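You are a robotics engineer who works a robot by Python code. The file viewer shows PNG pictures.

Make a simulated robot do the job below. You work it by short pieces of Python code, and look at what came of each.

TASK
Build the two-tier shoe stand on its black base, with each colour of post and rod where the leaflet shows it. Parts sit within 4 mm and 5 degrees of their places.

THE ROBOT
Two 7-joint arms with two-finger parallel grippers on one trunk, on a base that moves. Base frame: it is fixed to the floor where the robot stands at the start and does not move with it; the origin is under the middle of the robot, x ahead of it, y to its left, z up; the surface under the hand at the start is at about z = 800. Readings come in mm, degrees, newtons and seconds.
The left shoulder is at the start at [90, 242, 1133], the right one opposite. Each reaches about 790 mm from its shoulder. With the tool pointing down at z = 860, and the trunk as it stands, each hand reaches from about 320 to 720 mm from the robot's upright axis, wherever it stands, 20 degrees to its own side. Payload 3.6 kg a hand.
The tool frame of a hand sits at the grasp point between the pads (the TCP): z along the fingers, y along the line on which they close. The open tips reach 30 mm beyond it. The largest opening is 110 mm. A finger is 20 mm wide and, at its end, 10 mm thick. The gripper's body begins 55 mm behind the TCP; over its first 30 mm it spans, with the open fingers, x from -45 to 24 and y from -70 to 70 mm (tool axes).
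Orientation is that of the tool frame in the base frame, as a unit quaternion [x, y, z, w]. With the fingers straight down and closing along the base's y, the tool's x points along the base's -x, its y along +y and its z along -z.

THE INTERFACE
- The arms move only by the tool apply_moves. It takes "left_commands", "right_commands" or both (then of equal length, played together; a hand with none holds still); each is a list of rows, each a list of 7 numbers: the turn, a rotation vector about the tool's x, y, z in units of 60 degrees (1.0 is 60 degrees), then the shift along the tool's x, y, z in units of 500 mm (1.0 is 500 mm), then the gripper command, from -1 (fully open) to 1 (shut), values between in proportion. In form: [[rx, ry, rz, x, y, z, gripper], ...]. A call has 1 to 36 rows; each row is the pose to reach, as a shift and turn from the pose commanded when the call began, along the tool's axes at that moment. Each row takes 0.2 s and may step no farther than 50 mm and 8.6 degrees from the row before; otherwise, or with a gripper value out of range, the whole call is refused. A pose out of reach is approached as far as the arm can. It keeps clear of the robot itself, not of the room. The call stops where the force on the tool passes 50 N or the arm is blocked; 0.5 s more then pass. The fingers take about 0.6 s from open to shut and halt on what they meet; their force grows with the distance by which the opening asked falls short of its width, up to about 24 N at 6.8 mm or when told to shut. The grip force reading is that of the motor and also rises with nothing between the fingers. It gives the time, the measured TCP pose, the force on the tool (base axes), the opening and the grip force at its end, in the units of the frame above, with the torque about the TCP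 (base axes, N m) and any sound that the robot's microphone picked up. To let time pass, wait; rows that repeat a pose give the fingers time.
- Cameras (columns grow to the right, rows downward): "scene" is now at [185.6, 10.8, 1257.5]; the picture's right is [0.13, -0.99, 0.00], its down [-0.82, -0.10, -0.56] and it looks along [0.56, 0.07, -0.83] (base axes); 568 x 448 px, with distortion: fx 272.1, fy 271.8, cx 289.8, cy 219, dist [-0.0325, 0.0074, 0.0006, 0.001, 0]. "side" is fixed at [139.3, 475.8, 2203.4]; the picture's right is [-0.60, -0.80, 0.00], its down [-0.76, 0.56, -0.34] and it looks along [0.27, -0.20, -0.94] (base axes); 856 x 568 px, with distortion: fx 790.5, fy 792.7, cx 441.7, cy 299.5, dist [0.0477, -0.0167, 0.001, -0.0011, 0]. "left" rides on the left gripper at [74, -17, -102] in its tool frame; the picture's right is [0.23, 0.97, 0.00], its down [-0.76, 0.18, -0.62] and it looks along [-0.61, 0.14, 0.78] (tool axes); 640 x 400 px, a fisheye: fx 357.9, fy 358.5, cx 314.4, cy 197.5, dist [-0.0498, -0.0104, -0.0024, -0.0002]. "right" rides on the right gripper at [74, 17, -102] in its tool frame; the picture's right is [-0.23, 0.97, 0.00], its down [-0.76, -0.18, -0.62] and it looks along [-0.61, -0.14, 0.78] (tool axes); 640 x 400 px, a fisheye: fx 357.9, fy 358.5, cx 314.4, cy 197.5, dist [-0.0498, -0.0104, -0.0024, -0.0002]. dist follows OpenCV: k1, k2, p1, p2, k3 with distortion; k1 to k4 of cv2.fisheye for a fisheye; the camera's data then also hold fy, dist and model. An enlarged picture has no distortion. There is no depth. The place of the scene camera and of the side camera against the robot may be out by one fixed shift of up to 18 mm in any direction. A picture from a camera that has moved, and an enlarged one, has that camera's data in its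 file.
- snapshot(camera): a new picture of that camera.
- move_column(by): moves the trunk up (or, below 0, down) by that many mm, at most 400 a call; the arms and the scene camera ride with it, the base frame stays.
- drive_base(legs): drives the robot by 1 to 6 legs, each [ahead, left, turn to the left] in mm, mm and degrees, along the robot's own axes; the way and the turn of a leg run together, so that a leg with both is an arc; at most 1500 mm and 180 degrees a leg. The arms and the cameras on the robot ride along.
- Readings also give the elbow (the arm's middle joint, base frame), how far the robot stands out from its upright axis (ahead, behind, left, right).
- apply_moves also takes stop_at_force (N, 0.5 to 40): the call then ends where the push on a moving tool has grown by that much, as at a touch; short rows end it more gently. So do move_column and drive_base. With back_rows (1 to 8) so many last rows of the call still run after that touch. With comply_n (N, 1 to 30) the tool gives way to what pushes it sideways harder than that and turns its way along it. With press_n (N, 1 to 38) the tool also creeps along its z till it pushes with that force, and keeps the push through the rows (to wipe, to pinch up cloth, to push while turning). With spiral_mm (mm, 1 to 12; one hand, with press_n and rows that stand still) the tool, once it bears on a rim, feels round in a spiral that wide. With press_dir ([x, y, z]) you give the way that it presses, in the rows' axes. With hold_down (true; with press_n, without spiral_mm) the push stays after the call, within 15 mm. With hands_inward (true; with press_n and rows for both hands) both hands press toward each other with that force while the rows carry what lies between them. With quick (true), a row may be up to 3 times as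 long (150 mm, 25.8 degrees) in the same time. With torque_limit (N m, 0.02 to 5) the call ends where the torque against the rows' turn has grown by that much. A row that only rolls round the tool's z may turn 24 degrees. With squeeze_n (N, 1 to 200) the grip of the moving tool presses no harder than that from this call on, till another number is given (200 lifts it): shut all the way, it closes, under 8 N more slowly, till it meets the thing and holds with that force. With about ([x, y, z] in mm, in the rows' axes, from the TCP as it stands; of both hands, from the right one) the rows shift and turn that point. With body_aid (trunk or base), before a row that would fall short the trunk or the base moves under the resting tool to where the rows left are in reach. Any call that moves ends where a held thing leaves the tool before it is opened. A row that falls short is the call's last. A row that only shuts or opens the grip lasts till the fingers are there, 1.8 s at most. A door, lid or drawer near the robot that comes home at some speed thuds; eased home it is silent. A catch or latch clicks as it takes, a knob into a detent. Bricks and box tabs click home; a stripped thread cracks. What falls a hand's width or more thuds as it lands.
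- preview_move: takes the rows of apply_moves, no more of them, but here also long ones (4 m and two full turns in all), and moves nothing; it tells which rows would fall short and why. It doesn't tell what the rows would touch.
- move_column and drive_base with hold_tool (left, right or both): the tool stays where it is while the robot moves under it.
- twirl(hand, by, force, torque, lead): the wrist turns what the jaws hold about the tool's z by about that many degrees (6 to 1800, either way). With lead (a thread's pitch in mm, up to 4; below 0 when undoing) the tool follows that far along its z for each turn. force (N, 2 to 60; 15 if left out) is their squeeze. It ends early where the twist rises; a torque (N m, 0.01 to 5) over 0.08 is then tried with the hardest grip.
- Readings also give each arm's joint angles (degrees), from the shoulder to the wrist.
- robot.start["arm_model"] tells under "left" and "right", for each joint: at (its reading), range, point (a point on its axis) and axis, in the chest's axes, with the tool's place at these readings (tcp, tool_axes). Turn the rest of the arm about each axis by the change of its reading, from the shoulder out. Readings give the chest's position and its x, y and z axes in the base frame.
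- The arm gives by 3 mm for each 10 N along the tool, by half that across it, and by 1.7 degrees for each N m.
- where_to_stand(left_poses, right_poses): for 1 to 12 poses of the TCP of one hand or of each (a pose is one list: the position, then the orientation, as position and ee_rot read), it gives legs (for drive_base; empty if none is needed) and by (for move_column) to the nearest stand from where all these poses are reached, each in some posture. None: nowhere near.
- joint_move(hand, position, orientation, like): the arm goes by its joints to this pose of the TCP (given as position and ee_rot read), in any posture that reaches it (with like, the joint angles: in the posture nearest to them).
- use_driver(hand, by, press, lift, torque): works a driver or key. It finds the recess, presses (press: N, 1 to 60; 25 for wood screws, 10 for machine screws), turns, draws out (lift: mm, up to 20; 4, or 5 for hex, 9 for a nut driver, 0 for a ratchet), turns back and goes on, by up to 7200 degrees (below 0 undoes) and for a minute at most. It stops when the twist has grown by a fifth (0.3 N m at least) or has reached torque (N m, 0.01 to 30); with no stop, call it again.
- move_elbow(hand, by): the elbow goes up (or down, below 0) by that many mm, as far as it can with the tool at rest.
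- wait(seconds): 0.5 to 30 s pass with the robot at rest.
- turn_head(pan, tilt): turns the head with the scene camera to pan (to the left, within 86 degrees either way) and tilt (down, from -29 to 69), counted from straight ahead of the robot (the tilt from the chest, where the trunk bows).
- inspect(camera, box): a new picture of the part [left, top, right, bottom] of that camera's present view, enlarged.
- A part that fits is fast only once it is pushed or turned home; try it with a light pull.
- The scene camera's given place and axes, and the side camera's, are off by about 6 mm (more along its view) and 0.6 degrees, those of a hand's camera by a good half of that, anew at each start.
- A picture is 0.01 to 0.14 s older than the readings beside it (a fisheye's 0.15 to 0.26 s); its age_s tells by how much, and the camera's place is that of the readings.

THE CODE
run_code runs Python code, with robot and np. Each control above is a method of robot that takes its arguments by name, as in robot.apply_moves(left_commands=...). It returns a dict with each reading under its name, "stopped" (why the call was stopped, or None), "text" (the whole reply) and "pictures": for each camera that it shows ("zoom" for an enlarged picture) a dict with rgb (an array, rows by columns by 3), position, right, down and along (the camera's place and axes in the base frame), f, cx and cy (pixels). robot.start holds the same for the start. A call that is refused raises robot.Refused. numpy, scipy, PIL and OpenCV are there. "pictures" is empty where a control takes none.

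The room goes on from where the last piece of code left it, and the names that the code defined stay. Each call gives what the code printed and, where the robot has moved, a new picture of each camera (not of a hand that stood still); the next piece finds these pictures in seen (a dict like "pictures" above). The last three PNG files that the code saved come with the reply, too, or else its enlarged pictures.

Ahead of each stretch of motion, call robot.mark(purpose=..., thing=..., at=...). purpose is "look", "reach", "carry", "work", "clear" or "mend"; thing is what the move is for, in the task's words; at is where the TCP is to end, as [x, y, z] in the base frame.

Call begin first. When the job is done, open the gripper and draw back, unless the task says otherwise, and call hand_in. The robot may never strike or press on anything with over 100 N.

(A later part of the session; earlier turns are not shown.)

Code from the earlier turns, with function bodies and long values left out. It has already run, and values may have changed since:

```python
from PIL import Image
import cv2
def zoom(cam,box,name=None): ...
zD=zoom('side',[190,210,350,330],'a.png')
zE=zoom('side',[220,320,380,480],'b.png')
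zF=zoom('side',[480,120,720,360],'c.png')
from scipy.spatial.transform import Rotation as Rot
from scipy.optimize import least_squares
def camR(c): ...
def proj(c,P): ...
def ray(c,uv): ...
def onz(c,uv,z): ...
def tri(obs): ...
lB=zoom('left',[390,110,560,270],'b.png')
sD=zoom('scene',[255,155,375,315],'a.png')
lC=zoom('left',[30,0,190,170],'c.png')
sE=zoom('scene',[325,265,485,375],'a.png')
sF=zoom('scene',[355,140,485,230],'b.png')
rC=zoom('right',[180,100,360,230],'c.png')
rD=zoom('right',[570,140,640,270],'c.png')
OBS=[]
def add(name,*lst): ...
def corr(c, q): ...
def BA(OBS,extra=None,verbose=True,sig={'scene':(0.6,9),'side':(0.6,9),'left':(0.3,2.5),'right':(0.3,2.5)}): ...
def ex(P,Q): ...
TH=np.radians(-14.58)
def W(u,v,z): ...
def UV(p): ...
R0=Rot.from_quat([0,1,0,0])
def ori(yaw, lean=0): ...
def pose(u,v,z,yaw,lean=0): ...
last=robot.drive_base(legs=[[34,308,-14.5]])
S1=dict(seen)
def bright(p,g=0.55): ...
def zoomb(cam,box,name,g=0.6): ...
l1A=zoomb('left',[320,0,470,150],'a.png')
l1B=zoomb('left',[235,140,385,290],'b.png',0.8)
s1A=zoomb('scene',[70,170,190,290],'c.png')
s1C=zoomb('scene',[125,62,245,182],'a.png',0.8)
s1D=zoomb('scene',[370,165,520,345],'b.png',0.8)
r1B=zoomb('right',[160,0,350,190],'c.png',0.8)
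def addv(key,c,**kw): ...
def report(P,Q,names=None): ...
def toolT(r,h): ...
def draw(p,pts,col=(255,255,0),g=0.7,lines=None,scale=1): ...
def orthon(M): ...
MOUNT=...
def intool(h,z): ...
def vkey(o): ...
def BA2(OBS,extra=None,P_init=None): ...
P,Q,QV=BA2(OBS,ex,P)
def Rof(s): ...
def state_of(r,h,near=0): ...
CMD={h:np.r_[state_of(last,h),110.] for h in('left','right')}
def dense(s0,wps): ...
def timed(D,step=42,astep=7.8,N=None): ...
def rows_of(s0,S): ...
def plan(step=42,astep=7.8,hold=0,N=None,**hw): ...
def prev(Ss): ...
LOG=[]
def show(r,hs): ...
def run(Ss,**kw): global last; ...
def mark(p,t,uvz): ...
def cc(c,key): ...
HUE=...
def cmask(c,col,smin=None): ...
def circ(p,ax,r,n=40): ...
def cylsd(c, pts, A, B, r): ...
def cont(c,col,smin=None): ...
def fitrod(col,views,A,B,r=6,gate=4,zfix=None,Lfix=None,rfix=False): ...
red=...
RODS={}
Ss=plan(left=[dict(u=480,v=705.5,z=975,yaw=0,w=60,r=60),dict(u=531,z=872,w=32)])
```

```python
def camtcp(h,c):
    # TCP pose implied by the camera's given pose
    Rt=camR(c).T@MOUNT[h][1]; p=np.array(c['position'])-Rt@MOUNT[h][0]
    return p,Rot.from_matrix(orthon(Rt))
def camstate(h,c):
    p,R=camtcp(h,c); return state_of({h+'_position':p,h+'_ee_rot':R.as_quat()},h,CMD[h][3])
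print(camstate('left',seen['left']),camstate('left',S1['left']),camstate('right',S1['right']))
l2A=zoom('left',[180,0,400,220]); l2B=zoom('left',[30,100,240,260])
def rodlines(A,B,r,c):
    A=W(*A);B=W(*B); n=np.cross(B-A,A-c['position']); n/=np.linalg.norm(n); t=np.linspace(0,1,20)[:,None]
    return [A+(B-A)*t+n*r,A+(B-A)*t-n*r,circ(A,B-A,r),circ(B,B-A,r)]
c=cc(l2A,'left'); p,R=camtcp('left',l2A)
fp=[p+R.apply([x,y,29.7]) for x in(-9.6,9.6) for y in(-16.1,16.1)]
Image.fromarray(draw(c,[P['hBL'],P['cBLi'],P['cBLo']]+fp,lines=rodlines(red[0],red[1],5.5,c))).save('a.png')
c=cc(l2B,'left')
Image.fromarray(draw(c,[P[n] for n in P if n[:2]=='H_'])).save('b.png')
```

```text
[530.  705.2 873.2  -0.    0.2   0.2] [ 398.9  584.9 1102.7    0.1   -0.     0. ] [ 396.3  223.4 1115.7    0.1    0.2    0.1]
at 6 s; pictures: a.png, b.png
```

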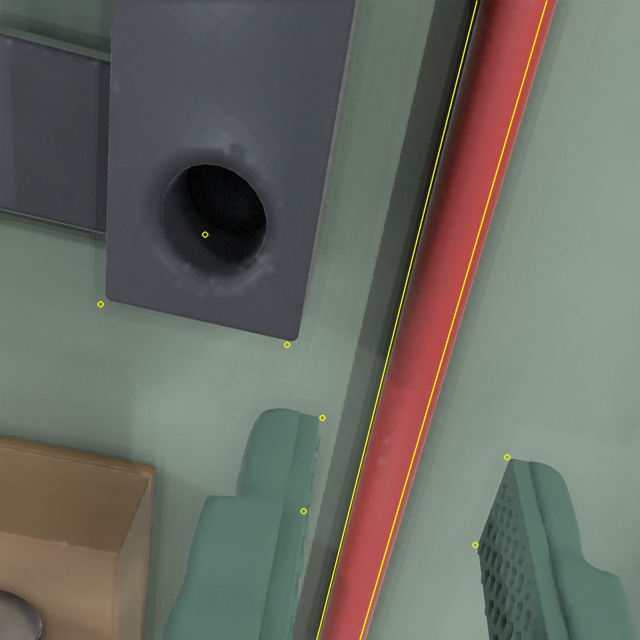

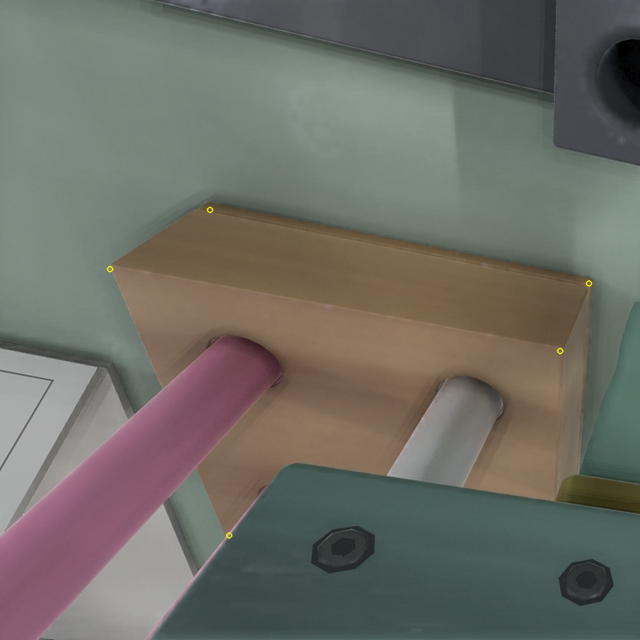

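```python
addv('left',l2A,cBLi=(105,300),cBLo=(298,341),hBL=(216,215))
addv('left',l2B,H_nr=(110,266),H_nr_b=(211,204),H_nl=(561,349),H_nl_b=(591,280))
def ex(P,Q):
    r=[]
    for grp,s in ((['cFLo','cBLo','cBLi','cFRo','cFRi','cBRi','cBRo'],0.5),(['hFR','hBR','hFL','hBL'],0.5),(['A_nl','A_nr','A_fl','A_fr','B_fl','B_fr','B_nl','B_nr'],0.7),(['A_nl_b','A_nr_b','H_nr_b','H_nl_b'],0.7),(['pinkfar','pinknear','whitefar','whitenear'],0.4)):
        z=np.array([P[n][2] for n in grp]); r+=list((z-z.mean())/s)
    return r
P,Q,QV=BA2(OBS,ex,P)
report(P,Q,['c','h','H','A_n','pink','white'])
red=fitrod('red',[cc(l2A,'left'),cc(l1A,'left'),cc(l1B,'left'),cc(zE,'side'),cc(zD,'side'),cc(s1A,'scene1'),cc(s1C,'scene1'),cc(lB,'left'),cc(rD,'right')],(322,706.5,805),(703,705.5,805))
```

```text
cost 156.2 finger [9.57, 29.73, 0.05]
left [-0.06, -0.0, -0.33, -1.15, -5.62, -1.78]
right [0.14, -0.07, 0.35, 0.06, 2.15, 2.7]
scene [-0.34, 0.18, -0.3, -12.27, 6.14, 10.75]
scene1 [-0.22, 0.14, -0.27, -12.37, 9.7, 10.38]
side [-0.02, 0.09, -0.29, -9.34, 8.73, 4.12]
  view left [-0.03, 0.08, -0.01, 1.29, -0.83, -1.16]
  view left [0.05, -0.05, 0.05, -0.14, 0.06, -0.84]
  view left [-0.01, -0.0, -0.02, -0.39, 0.18, 0.35]
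  view right [0.04, 0.02, 0.04, 0.4, -0.09, 1.87]
  view right [-0.08, -0.01, 0.02, -0.12, 1.14, 0.24]
A_nl [379.6 185.  831.8] scene:2.2 right:0.7 left:3.4 scene1:1.0 right:2.0
A_nl_b [379.6 185.3 799.5] scene:1.6 left:2.6 side:0.2
A_nr [376.2 154.4 832.9] scene:0.6 right:1.0 left:1.4 side:0.4 scene1:0.5 right:2.4
A_nr_b [376.1 154.  801. ] scene:0.9 right:0.7 left:2.5 side:0.6
H_fr [669.6 550.6 832.2] scene:0.8 right:1.2 side:0.3 left:1.2 scene1:0.3
H_nl [566.7 653.8 832.4] left:2.6 right:1.1 side:0.2 left:1.1 scene1:0.3 left:0.1
H_nl_b [566.6 653.6 799.1] scene:0.7 left:2.2 right:0.9 side:0.3 left:0.5 scene1:0.4 left:0.3
H_nr [566.8 549.7 832.9] scene:0.7 left:1.7 right:1.0 side:1.3 left:1.9 scene1:0.5 left:0.1
H_nr_b [567.1 550.8 799.3] scene:0.4 left:2.1 right:0.6 side:0.2 left:0.9 scene1:0.2 left:0.8
cBLi [513.1 650.4 833.1] scene:0.4 side:0.4 left:2.4 left:1.0 scene1:0.2 left:0.1
cBLo [513.  681.9 832.9] scene:0.3 side:0.4 left:0.3 scene1:0.5 left:0.8
cBRi [515.3 312.3 832.8] scene:0.1 left:1.3 scene1:0.4 right:1.9 side:0.9
cBRo [515.5 280.9 832.9] scene1:0.2 right:1.8 side:0.3
cFLo [294.3 680.3 832.9] scene:0.1 left:2.8 side:0.4 scene1:0.0
cFRi [296.1 311.6 832.8] scene:0.4 side:0.6 left:1.8 scene1:1.2
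cFRo [296.7 279.9 832.7] scene:0.3 side:0.1 scene1:0.3
hBL [497.9 666.2 832. ] scene:0.7 left:3.0 right:1.7 side:0.3 left:0.2 scene1:0.4 left:2.1
hBR [499.9 296.8 832.1] scene:0.1 left:1.3 right:0.9 scene:0.7 scene1:0.3 right:1.8 side:0.2
hFL [310.3 665.4 831.9] scene:0.8 left:2.6 side:0.6 scene1:0.5
hFR [311.5 295.9 832.1] scene:0.6 left:1.6 right:1.5 side:0.2 scene1:0.6 side:0.4
pinkfar [647.1 575.  981.1] scene:0.7 right:1.6 side:0.3 scene1:0.3
pinknear [591.3 574.9 981.3] scene:0.2 side:0.3 left:0.4 scene1:0.2
whitefar [647.1 631.7 981.4] scene:0.4 side:0.3 scene1:0.1
whitenear [590.9 631.3 981.3] left:0.4 side:0.3 scene1:0.4
red A [320.2 708.1 803.7] B [702.3 705.9 803.5] mid [511.2 707.  803.6] L 382.1 r 5.35 res [0.22, 0.21, 0.49, 0.35, 0.45, 0.26, 0.32, 0.76, 0.55]
at 6 s; pictures: none, as the robot has not moved
```

```python
CMD['left'][:3]=[530.4,705.4,873.2]
Ss=plan(step=8,left=[dict(u=531,v=707,z=850,r=10),dict(z=829.5)])
r=run(Ss,stop_at_force=3)
print(camstate('left',r['pictures']['left']))
```

```text
left meas [530.2 705.7 828.7   0.1   0.2   0.1] cmd [531.  707.  829.5   0.    0.    0.   32. ] w 32.3 gf 0.0 F [-0.2  0.1  0.4] T [-0.01, -0.01, 0.02] q [80.2, 58.2, -79.7, 83.6, 109.7, -97.5, 54.9]
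t 8.1 stopped None ["left joints allow a turn about the tool's z of: [230.0, -120.0]"]
Traceback (most recent call last):
  File "code23", line 5, in <module>
    print(camstate('left',r['pictures']['left']))
                          ~~~~~~~~~~~~~^^^^^^^^
KeyError: 'left'
at 8 s; pictures: scene, left, side
```

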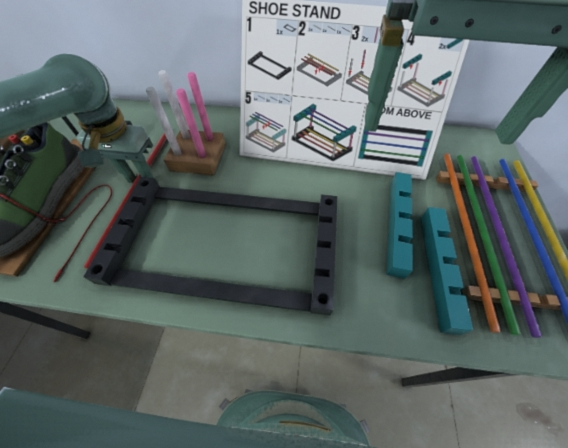

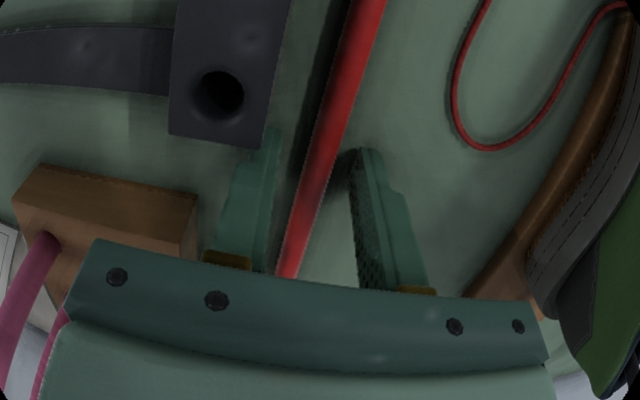

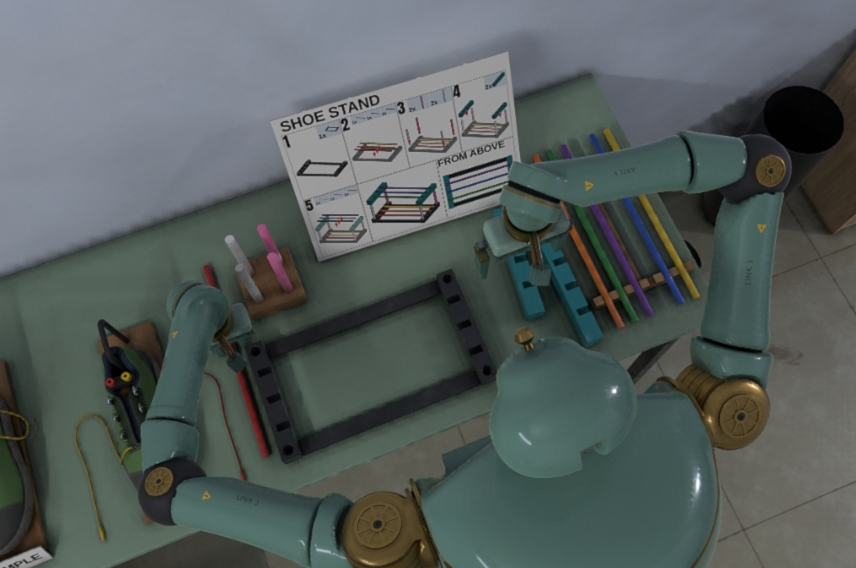

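```python
print(camstate('left',seen['left']))
l3A=zoomb('left',[160,0,400,240],'a.png',0.7); l3B=zoomb('left',[0,130,220,290],'b.png',0.8)
```

```text
[532.3 706.4 828.4   0.2   0.1   0.1]
at 8 s; pictures: a.png, b.png
```

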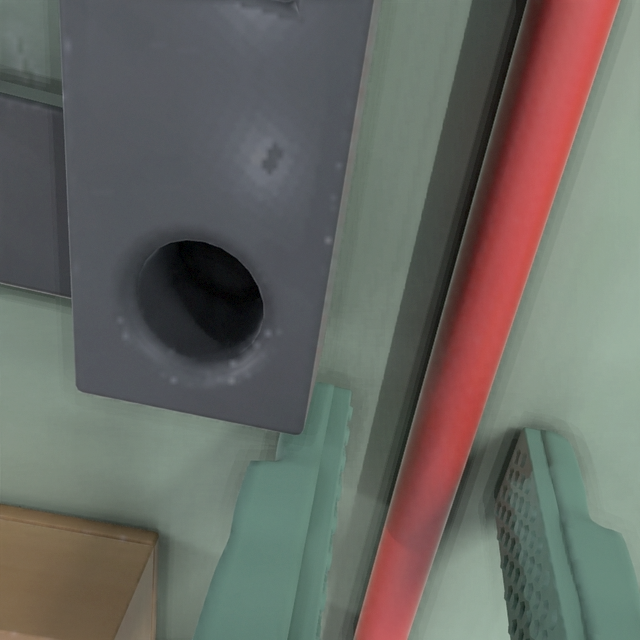

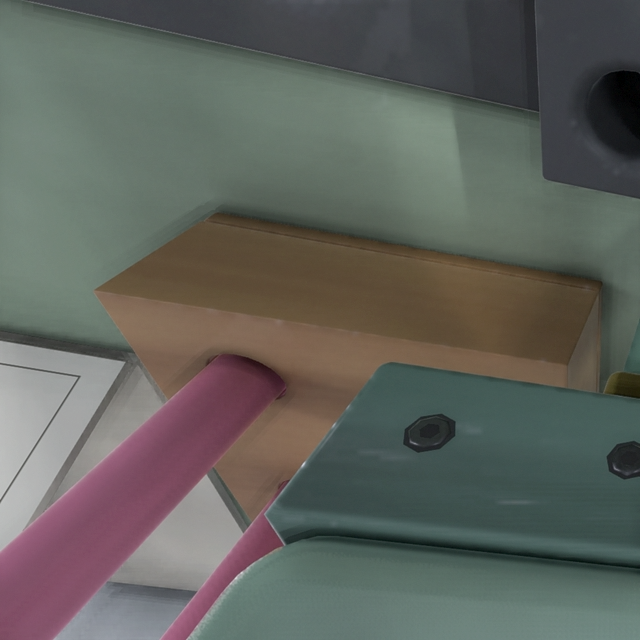

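```python
addv('left',l3A,cBLi=(76,390),cBLo=(302,435))
addv('left',l3B,H_nr=(94,290),H_nr_b=(216,211),H_nl=(568,365),H_nl_b=(603,282))
P,Q,QV=BA2(OBS,ex,P)
report(P,Q,['c','h','L','R'])
CMD['left'][:3]=[531.3,706.6,828.8]
def grip(h,w,n=1,**kw):
    S=np.tile(CMD[h],(n,1)); S[:,6]=w
    return run({h:S},**kw)
r=grip('left',0)
Ss=plan(left=[dict(z=880,r=25),dict(u=385,v=640,z=895,yaw=-14,r=70),dict(u=354,v=480,z=890,yaw=-82,r=25),dict(u=353.5,v=461,z=873,yaw=-89.75)])
for s in Ss['left']:
    p=W(*s[:3]);R=Rof(s); print(s[:4],'far',UV(p+R.apply([-171,0,25])),'near',UV(p+R.apply([211,0,25])))
r=prev(Ss)
```

```text
cost 163.4 finger [9.56, 29.73, 0.03]
left [-0.08, 0.0, -0.33, -1.15, -5.65, -1.76]
right [0.14, -0.08, 0.35, 0.07, 2.12, 2.81]
scene [-0.35, 0.18, -0.29, -12.05, 6.38, 10.76]
scene1 [-0.24, 0.15, -0.26, -12.55, 9.78, 10.47]
side [-0.02, 0.08, -0.29, -9.19, 8.76, 2.3]
  view left [-0.01, 0.08, -0.0, 1.38, -0.93, -0.91]
  view left [0.06, -0.02, 0.06, 0.1, 0.07, -0.59]
  view left [-0.01, 0.05, -0.01, 0.18, 0.2, 1.11]
  view left [-0.02, -0.07, -0.02, -0.71, 0.11, -1.06]
  view right [0.04, 0.01, 0.03, 0.15, -0.13, 1.98]
  view right [-0.08, -0.01, 0.02, -0.1, 1.12, 0.32]
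L1a [345.9 674.4 831.7] left:0.4 scene1:0.2
L1b [358.6 674.5 832.4] left:0.8 scene1:0.2
L2a [397.9 674.4 832.1] left:0.3 scene1:0.3
L2b [410.7 674.5 832. ] left:0.5 scene1:0.1
L3a [449.9 674.7 831.8] left:0.2 scene1:0.3
L3b [462.1 674.9 832.3] left:0.6 scene1:0.2
R1a [347.8 288.8 831.7] scene1:0.5 side:0.4 left:2.0
R1b [360.3 288.5 834.2] scene1:0.4 side:0.2 left:1.8
R2a [400.  288.6 831. ] scene1:0.5 right:2.0 side:0.4 left:2.1
R2b [412.4 288.4 833.1] scene1:0.5 right:1.8 side:0.2 left:1.6
R3a [452.7 288.7 830.1] scene1:0.5 right:2.3 side:0.7 left:2.5
R3b [464.3 288.8 833. ] scene1:0.2 right:1.8 side:0.1 left:1.8
cBLi [513.7 651.1 832.2] scene:0.4 side:0.3 left:2.3 left:0.7 scene1:0.1 left:0.8 left:1.1
cBLo [513.6 682.6 832. ] scene:0.2 side:0.3 left:0.4 scene1:0.6 left:0.3 left:0.8
cBRi [515.8 312.4 831.8] scene:0.1 left:1.4 scene1:0.4 right:1.9 side:0.9
cBRo [515.9 280.9 832. ] scene1:0.2 right:1.8 side:0.3
cFLo [294.4 681.1 831.9] scene:0.0 left:2.8 side:0.4 scene1:0.0
cFRi [296.1 311.7 831.8] scene:0.4 side:0.6 left:2.0 scene1:1.2
cFRo [296.7 280.  831.8] scene:0.3 side:0.1 scene1:0.3
hBL [498.5 667.  830.9] scene:0.7 left:3.0 right:2.0 side:0.3 left:0.6 scene1:0.4 left:2.2
hBR [500.4 296.9 831.1] scene:0.1 left:1.5 right:1.3 scene:0.7 scene1:0.3 right:1.8 side:0.2
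hFL [310.4 666.1 830.9] scene:0.8 left:2.6 side:0.6 scene1:0.5
hFR [311.6 296.  831.1] scene:0.6 left:1.8 right:1.7 side:0.2 scene1:0.6 side:0.4
left meas [529.8 705.8 828.7   0.1   0.2   0.1] cmd [531.3 706.6 828.8   0.    0.    0.    0. ] w 10.9 gf 23.8 F [0.  0.6 1.3] T [0.02, 0.01, 0.0] q [80.2, 58.3, -79.7, 83.8, 109.7, -97.5, 54.9]
t 8.7 stopped None ["left joints allow a turn about the tool's z of: [230.0, -120.0]"]
[531.3 706.6 844.4   0. ] far [702.3 706.6 819.4] near [320.3 706.6 819.4]
[524.6 703.5 875.5  -0.6] far [695.6 701.6 850.5] near [313.6 705.9 850.5]
[488.2 687.  884.4  -4.1] far [658.8 674.7 859.4] near [277.8 702.2 859.4]
[450.4 669.8 888.3  -7.7] far [619.9 646.8 863.3] near [241.4 698.2 863.3]
[414.7 648.8 891.7 -13.2] far [581.1 609.7 866.7] near [209.3 697.2 866.7]
[392.2 626.1 893.3 -21. ] far [551.9 564.9 868.3] near [195.2 701.6 868.3]
[380.7 606.  893.6 -28.7] far [530.7 523.8 868.6] near [195.7 707.3 868.6]
[374.8 587.2 893.3 -36.5] far [512.4 485.6 868.3] near [205.1 712.6 868.3]
[371.2 568.9 892.8 -44.2] far [493.8 449.7 867.8] near [220.  716.  867.8]
[367.7 550.7 892.2 -51.9] far [473.1 416.1 867.2] near [237.6 716.9 867.2]
[364.2 532.5 891.6 -59.7] far [450.5 384.9 866.6] near [257.7 714.7 866.6]
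[360.6 514.3 891.1 -67.4] far [426.3 356.4 866.1] near [279.6 709.1 866.1]
[357.1 496.1 890.4 -75.2] far [400.9 330.8 865.4] near [303.1 700.  865.4]
[354.3 477.7 886.2 -82.9] far [375.4 308.  861.2] near [328.2 687.1 861.2]
[353.6 465.7 877.2 -87.8] far [360.1 294.9 852.2] near [345.6 676.6 852.2]
[353.5 461.  873.  -89.8] far [354.2 290.  848. ] near [352.6 672.  848. ]
{'left': 16} every row is in reach
at 9 s; pictures: scene, left, side
```

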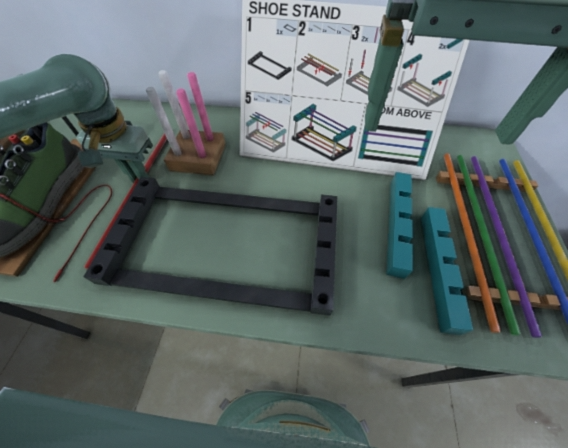

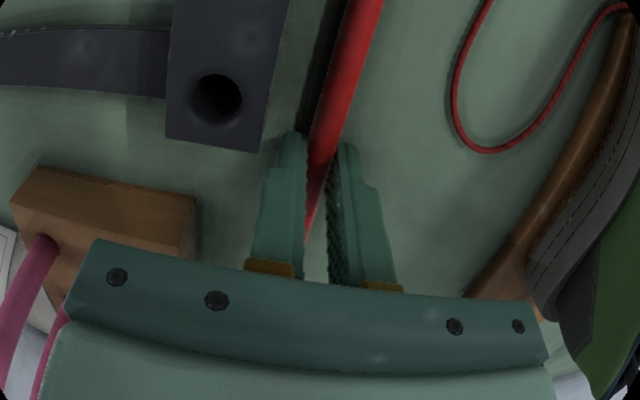

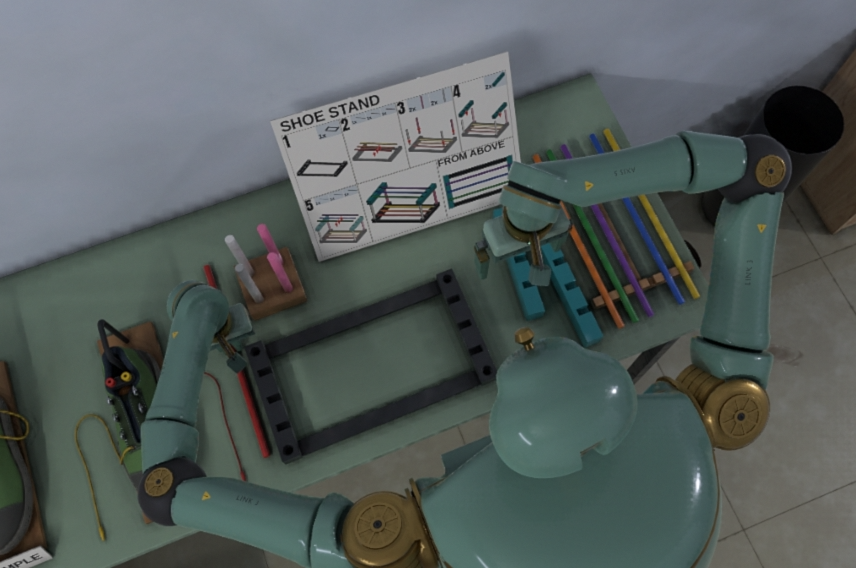

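```python
Ss=plan(left=[dict(z=882,r=25),dict(u=372,v=700,z=895,yaw=0,r=45),dict(u=354,v=485,z=890,yaw=-82,r=25),dict(u=353.2,v=461.3,z=871,yaw=-89.75)])
POSTS={n:UV(P[n]) for n in ('whitenear','whitefar','pinknear','pinkfar')}
dm=1e9
for s in dense(CMD['left'],[dict(zip(['u','v','z','yaw'],s[:4]),r=0) for s in Ss['left']]):
    pts=np.array([UV(W(*s[:3])+Rof(s).apply([x,0,25])) for x in np.linspace(-171,211,60)])
    dm=min(dm,min(np.linalg.norm(pts[:,:2]-q[:2],axis=1).min() for q in POSTS.values()))
print('min dist to posts',dm)
r=prev(Ss)
if dm>35 and 'every row' in r['text']:
    mark('carry','red rod',(353.2,461.3,851))
    r=run(Ss)
```

```text
min dist to posts 52.01848197881884
{'left': 18} every row is in reach
left meas [352.5 460.1 873.  -89.4  -0.3   0.1] cmd [353.2 461.3 871.  -89.8   0.    0.    0. ] w 10.9 gf 23.8 F [-0.2 -0.4 -0.1] T [0.01, -0.02, 0.03] q [81.5, 44.2, -84.7, 133.5, 111.6, -114.2, 36.4]
t 12.6 stopped None ["left joints allow a turn about the tool's z of: [230.0, -140.0]"]
at 13 s; pictures: scene, left, side
```

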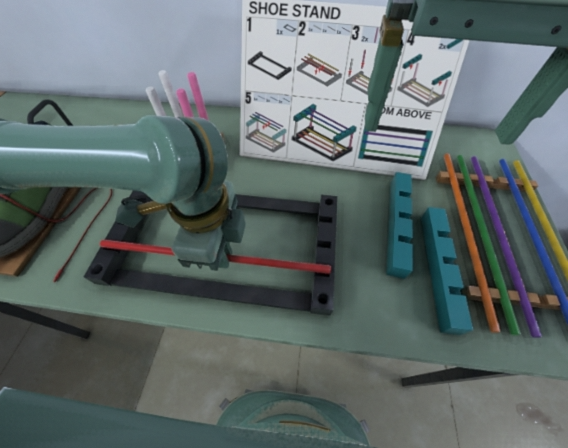

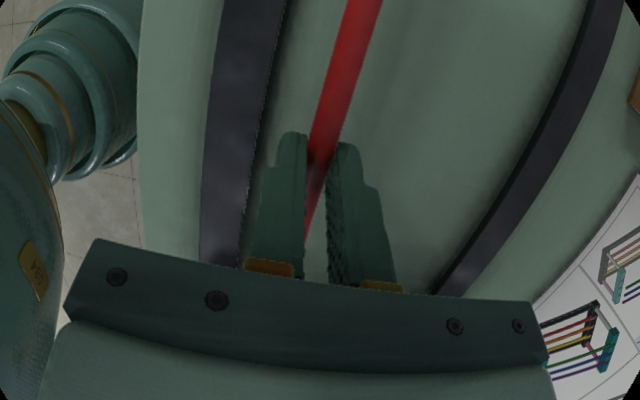

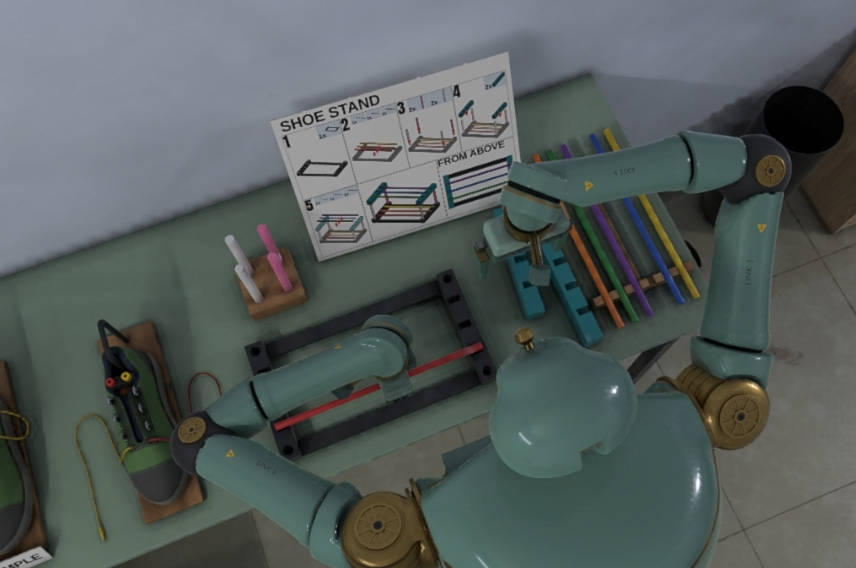

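```python
print(seen['scene']['position'],S1['scene']['position'],last['chest position'],camstate('left',seen['left']))
def boxat(cam,key,p,half):
    c=corr(robot.snapshot(camera=cam)['pictures'][cam],Q[key]); q=proj(c,W(*p))[0]; H,Wd=c['rgb'].shape[:2]
    x=int(np.clip(q[0],half,Wd-half-1)); y=int(np.clip(q[1],half,H-half-1))
    return [x-half,y-half,x+half,y+half]
def zat(cam,p,half=40):
    key='scene1' if cam=='scene' else cam
    z=zoom(cam,boxat(cam,key,p,half))
    if cam=='scene' and np.linalg.norm(z['position']-S1['scene']['position'])<3.5:
        for k in('position','right','down','along'): z[k]=S1['scene'][k]
    return cc(z,key)
BASEPTS=lambda:[P[n] for n in P if n[0] in 'cLR']
def crop(im,s=400):
    H,Wd=im.shape[:2]; m=min(H,Wd); im=im[(H-m)//2:(H-m)//2+m,(Wd-m)//2:(Wd-m)//2+m]; return cv2.resize(im,(s,s),interpolation=cv2.INTER_AREA)
def rodcheck(col,u,z,pts=None,cams=('scene','side'),gate=5,Lfix=None):
    vs=[zat(cam,(u,v,z-6),40 if cam=='scene' else 45) for cam in cams for v in(660,302)]
    A,B,r=fitrod(col,vs,(u,672,z),(u,290.5,z),r=5.4,gate=gate,Lfix=Lfix)
    A,B,r=fitrod(col,vs,A,B,r=r,gate=2.5,Lfix=Lfix)
    ims=[crop(draw(c,pts if pts is not None else BASEPTS(),lines=rodlines(A,B,r,c)),448) for c in vs]
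    Image.fromarray(np.vstack([np.hstack(ims[i:i+2]) for i in range(0,len(ims),2)])).save('a.png')
    return A,B
A,B=rodcheck('red',353,847)
```

```text
[ 254.7  263.9 1257.8] [ 255.   264.5 1257.5] [141.2, 282.3, 1137.0] [353.  458.9 871.  -89.4  -0.2   0.1]
red A [353.  674.2 840.9] B [355.7 289.9 844.3] mid [354.3 482.1 842.6] L 384.3 r 5.74 res [0.22, 0.14, 0.16, 0.11]
red A [353.  674.2 840.8] B [355.7 289.7 844.2] mid [354.4 481.9 842.5] L 384.6 r 5.75 res [0.23, 0.14, 0.14, 0.11]
at 13 s; pictures: a.png
```

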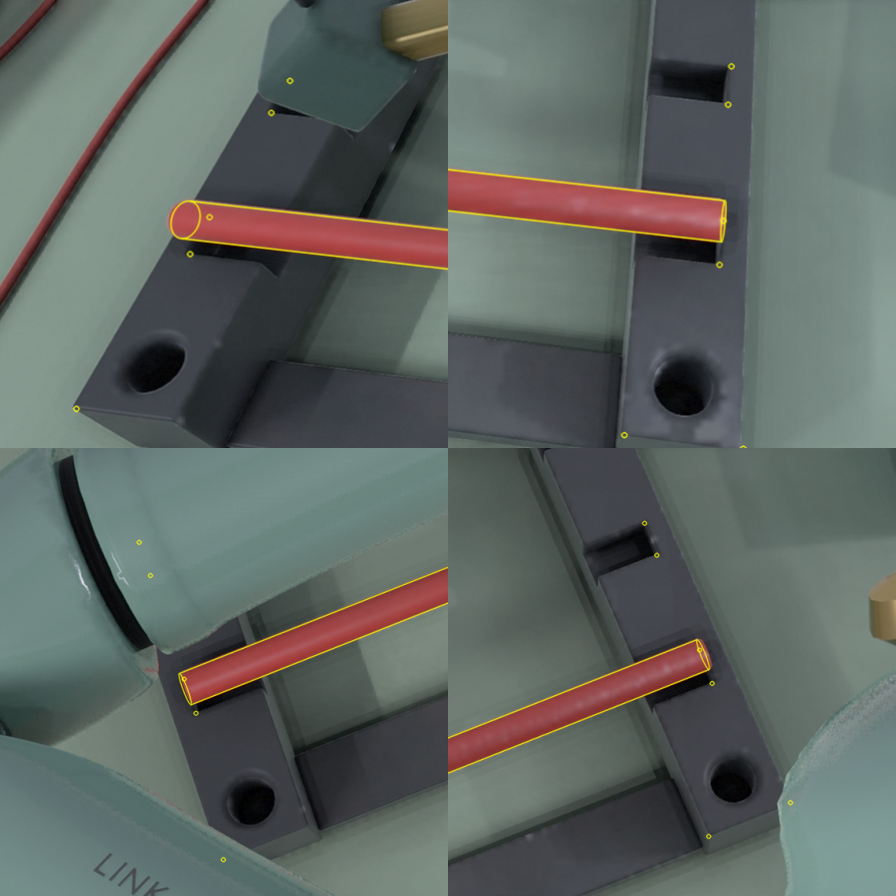

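```python
Ss=plan(step=4,left=[dict(du=-1.1,dv=-0.2,dz=-3,dyaw=-0.2,r=2),dict(dz=-21)])
r=run(Ss,stop_at_force=6)
A,B=rodcheck('red',353,826,gate=6)
```

```text
left meas [352.  460.2 854.5 -89.8  -0.1  -0.1] cmd [352.  460.2 854.5 -89.8  -0.1  -0.1   0. ] w 10.9 gf 23.9 F [1.5 0.5 0.3] T [0.01, -0.07, -0.02] q [78.8, 44.0, -85.4, 132.8, 107.7, -113.3, 35.1]
t 14.6 stopped stopped in row 7 (left hand): the force on the tool changed by as much as was asked; the commanded pose now lies on the row's line, as far along as the tool got ["left joints allow a turn about the tool's z of: [230.0, -140.0]", "stopped in row 7 (left hand): the force on the tool changed by as much as was asked; the commanded pose now lies on the row's line, as far along as the tool got"]
red A [352.  674.1 827.2] B [354.5 289.5 825.8] mid [353.2 481.8 826.5] L 384.6 r 5.63 res [0.31, 0.2, 0.16, 0.15]
red A [352.  674.1 827.2] B [354.5 289.5 825.7] mid [353.2 481.8 826.4] L 384.6 r 5.66 res [0.32, 0.2, 0.13, 0.13]
at 15 s; pictures: scene, left, side, a.png
```

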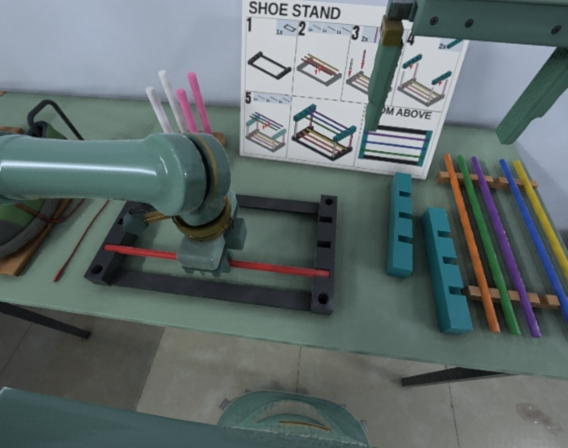

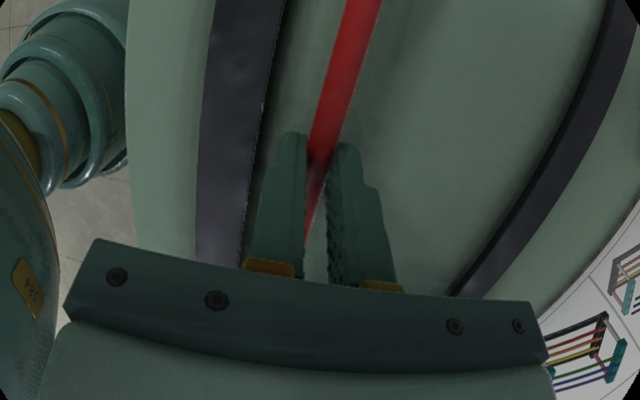

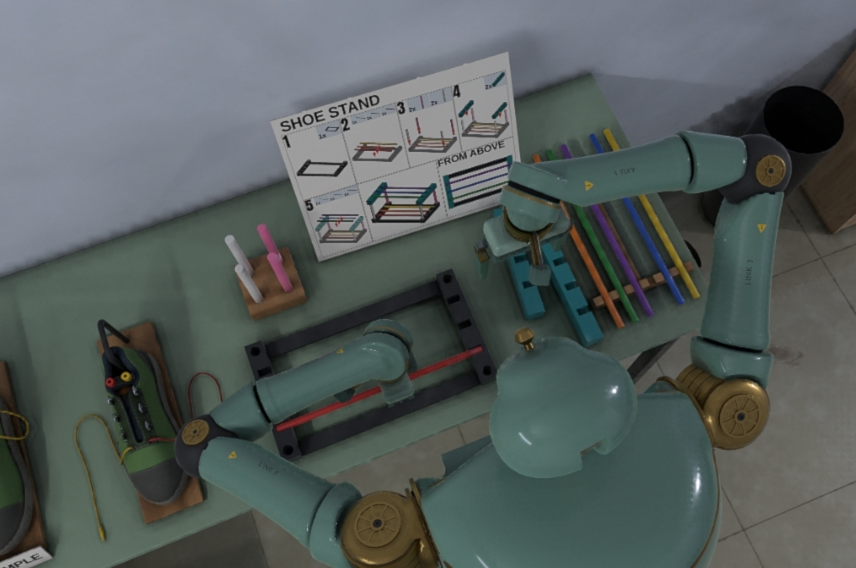

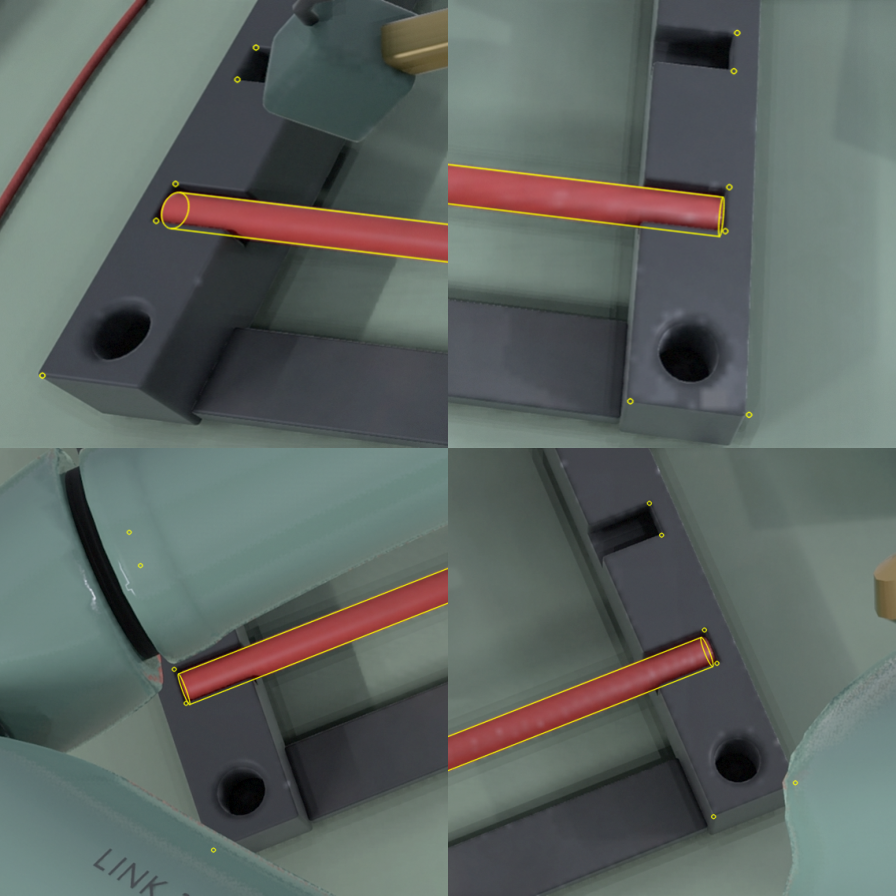

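```python
z1=zat('scene',(352,655,826),14); z2=zat('scene',(406,300,828),14); z3=zat('side',(406,300,826),14); z4=zat('right',(460,305,826),25)
def slotlines(u,vi,vo,zs=(832,820)):
    return [np.array([W(u-6.3,vi,zs[0]),W(u-6.3,vi,zs[1]),W(u+6.3,vi,zs[1]),W(u+6.3,vi,zs[0])])]
Image.fromarray(np.vstack([np.hstack([crop(draw(z1,[],g=0.45,lines=slotlines(352.3,650.5,0)),448),crop(draw(z2,[],g=0.45,lines=slotlines(406.2,312,0)),448)]),np.hstack([crop(draw(z3,[],g=0.45,lines=slotlines(406.2,312,0)),448),crop(draw(z4,[],g=0.45),448)])])).save('a.png')
c=cc(s1A,'scene1'); im=draw(c,[],g=0.45,lines=slotlines(352.3,650.5,0)+slotlines(404.3,650.7,0))
Image.fromarray(cv2.resize(im[150:340,160:350],None,fx=4,fy=4,interpolation=cv2.INTER_CUBIC)).save('b.png')
c=cc(sD,'scene'); im=draw(c,[],g=0.8)
Image.fromarray(cv2.resize(im[50:230,180:360],None,fx=4,fy=4,interpolation=cv2.INTER_CUBIC)).save('c.png')
```

```text
at 15 s; pictures: a.png, b.png, c.png
```

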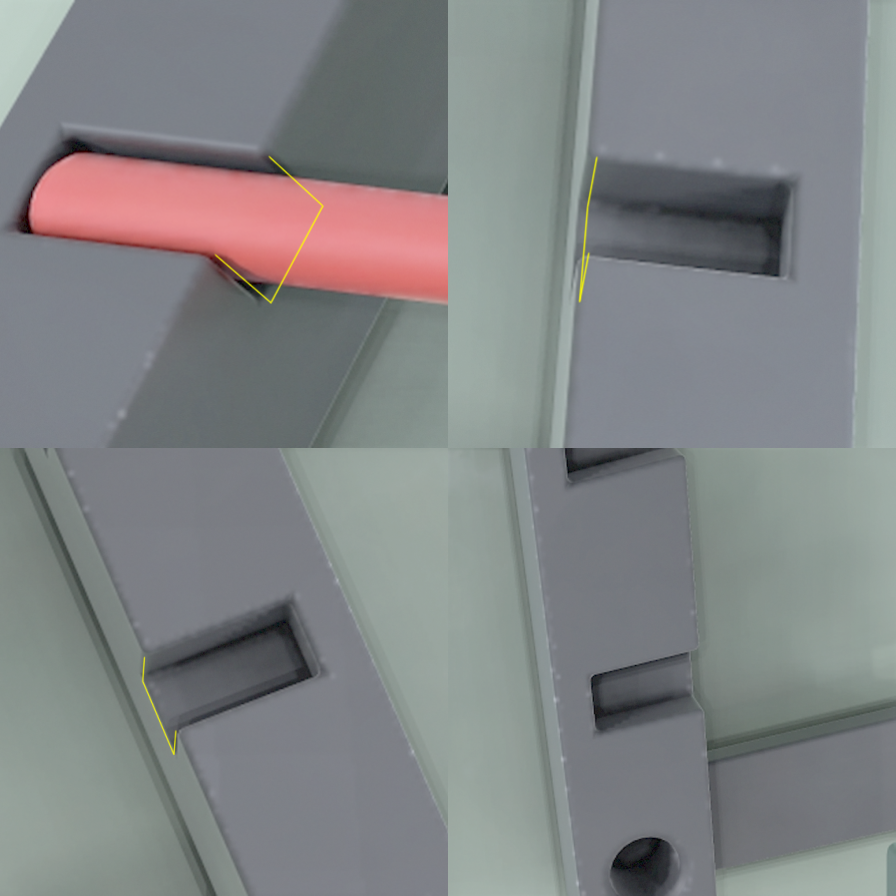

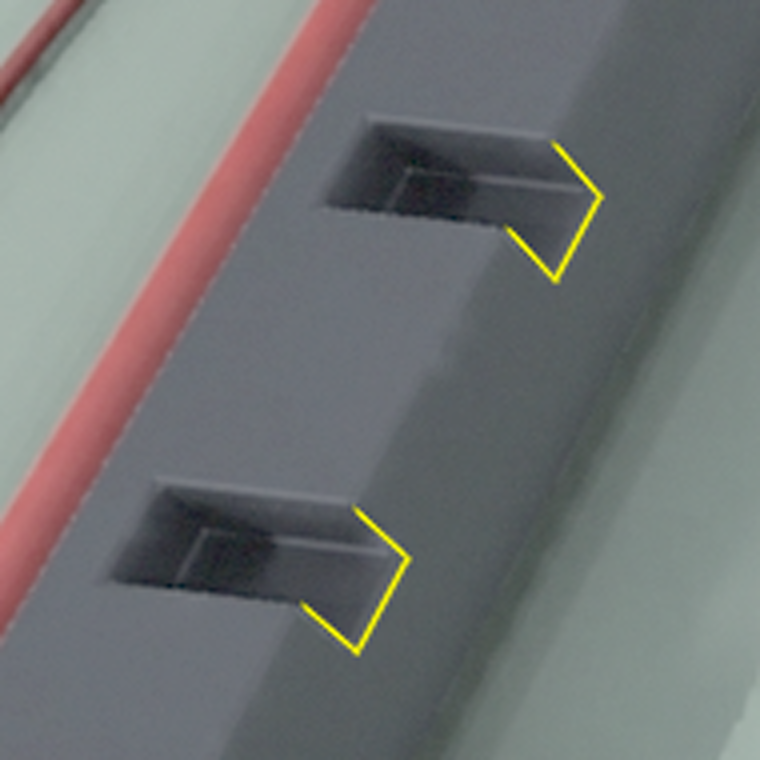

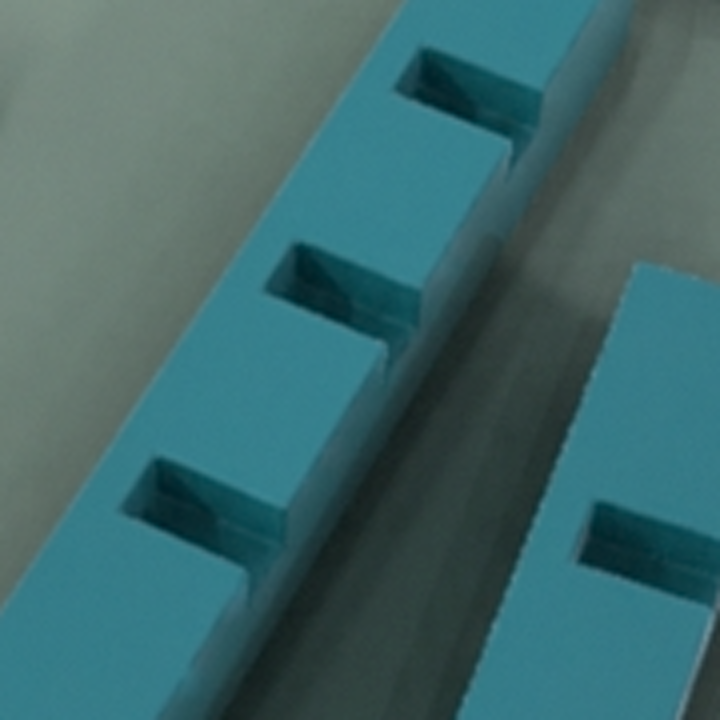

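```python
mark('clear','red rod',(500,710,1070))
r=grip('left',30)
Ss=plan(left=[dict(z=920,r=40),dict(u=430,v=620,z=1050,yaw=-30,r=60),dict(u=500,v=710,z=1070,yaw=0,lean=0,roll=0,w=36)])
r=prev(Ss); assert 'every row' in r['text']
r=run(Ss)
CMD['right'][:3]=[397.0,223.3,1115.2]
Ss=plan(right=[dict(u=485,v=40,z=960,yaw=0,w=24,r=60),dict(u=491,v=34,z=875,w=20)])
r=prev(Ss); assert 'every row' in r['text']
mark('reach','orange rod',(491,34,842))
r=run(Ss)
```

```text
left meas [351.5 460.2 854.4 -89.8  -0.1   0.1] cmd [352.  460.2 854.5 -89.8  -0.1  -0.1  30. ] w 29.8 gf 0.1 F [ 0.5  0.  -0.1] T [0.0, -0.01, -0.04] q [78.8, 44.0, -85.5, 132.8, 107.7, -113.3, 35.1]
t 15.4 stopped None ["left joints allow a turn about the tool's z of: [230.0, -140.0]"]
{'left': 15} every row is in reach
left meas [ 500.9  708.8 1069.9   -0.1    0.1   -0.2] cmd [ 500.  710. 1070.    0.    0.    0.   36.] w 34.6 gf 0.0 F [ 0.5  0.  -0.7] T [-0.04, -0.01, 0.01] q [120.3, 63.3, -92.7, 91.0, 146.9, -131.6, 76.4]
t 18.8 stopped None ["left joints allow a turn about the tool's z of: [270.0, -120.0]"]
{'right': 10} every row is in reach
right meas [490.6  33.4 875.1  -0.1   0.   -0.1] cmd [491.  34. 875.   0.   0.   0.  20.] w 21.2 gf 0.0 F [-0.3  0.5 -0.2] T [0.02, -0.0, -0.03] q [109.1, 52.4, -112.9, 104.9, -114.7, 86.3, -153.3]
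t 21.3 stopped None ["right joints allow a turn about the tool's z of: [350.0, -20.0]"]
at 21 s; pictures: scene, right, left, side
```

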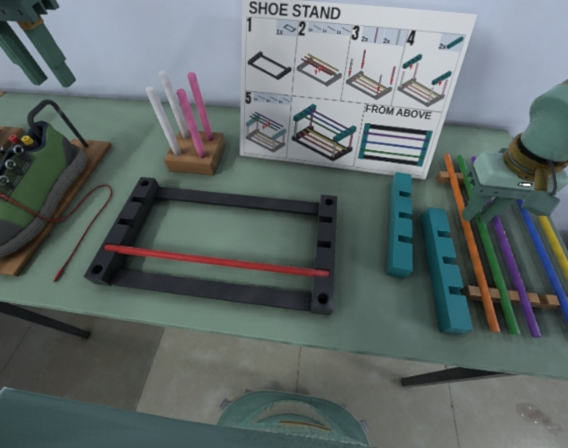

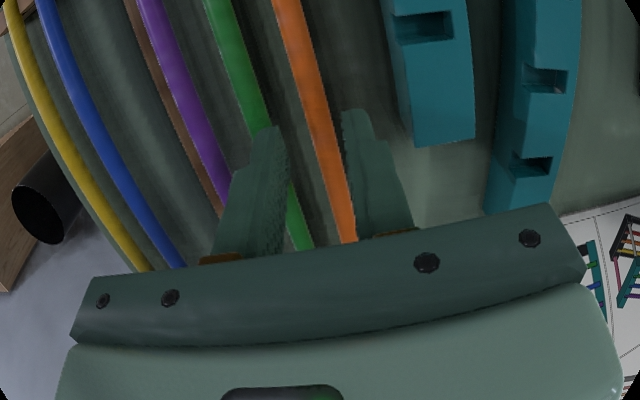

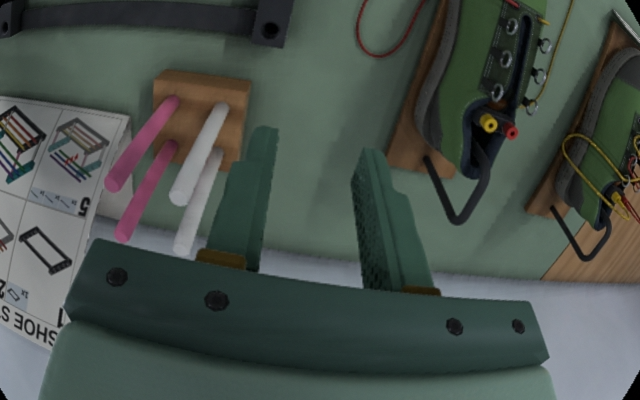

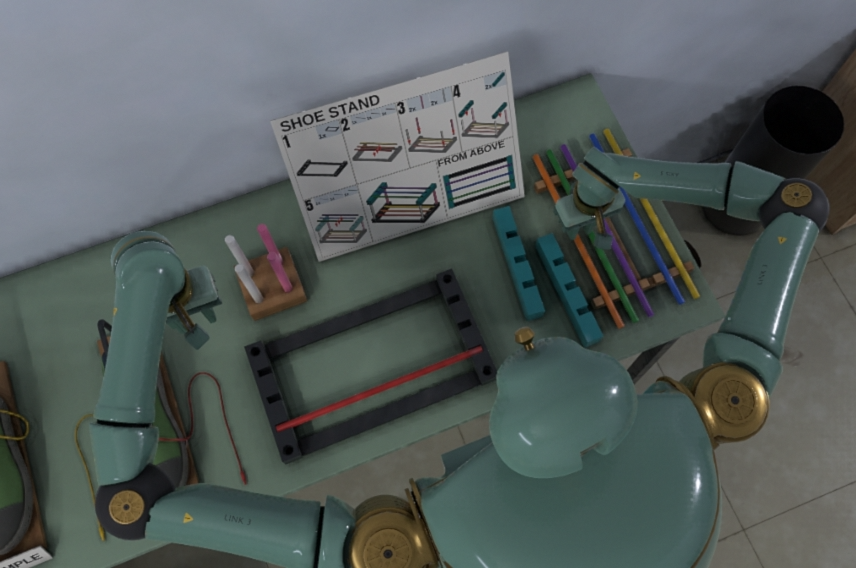

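```python
r2A=zoom('right',[200,0,440,240]); r2B=zoom('right',[370,0,600,220]); r2C=zoom('right',[0,0,260,270])
l4A=zoomb('left',[90,60,290,260],'c.png',0.8)
print(camstate('right',r2A),camstate('left',l4A))
def fingerpts(h,c,w):
    p,R=camtcp(h,c); return [p+R.apply([x,y,29.7]) for x in(-9.6,9.6) for y in(-w/2,w/2)]
c=cc(r2A,'right')
Image.fromarray(draw(c,fingerpts('right',r2A,20),lines=sum([rodlines(*RODS[k][:2],5.75,c) for k in RODS],[]))).save('a.png')
c=cc(r2B,'right')
Image.fromarray(draw(c,[P[n] for n in P if n[:2] in('A_','B_')])).save('b.png')
```

```text
[491.5  33.6 875.5  -0.2  -0.    0. ] [ 500.9  709.1 1070.8   -0.3    0.1   -0.2]
at 21 s; pictures: c.png, a.png, b.png
```

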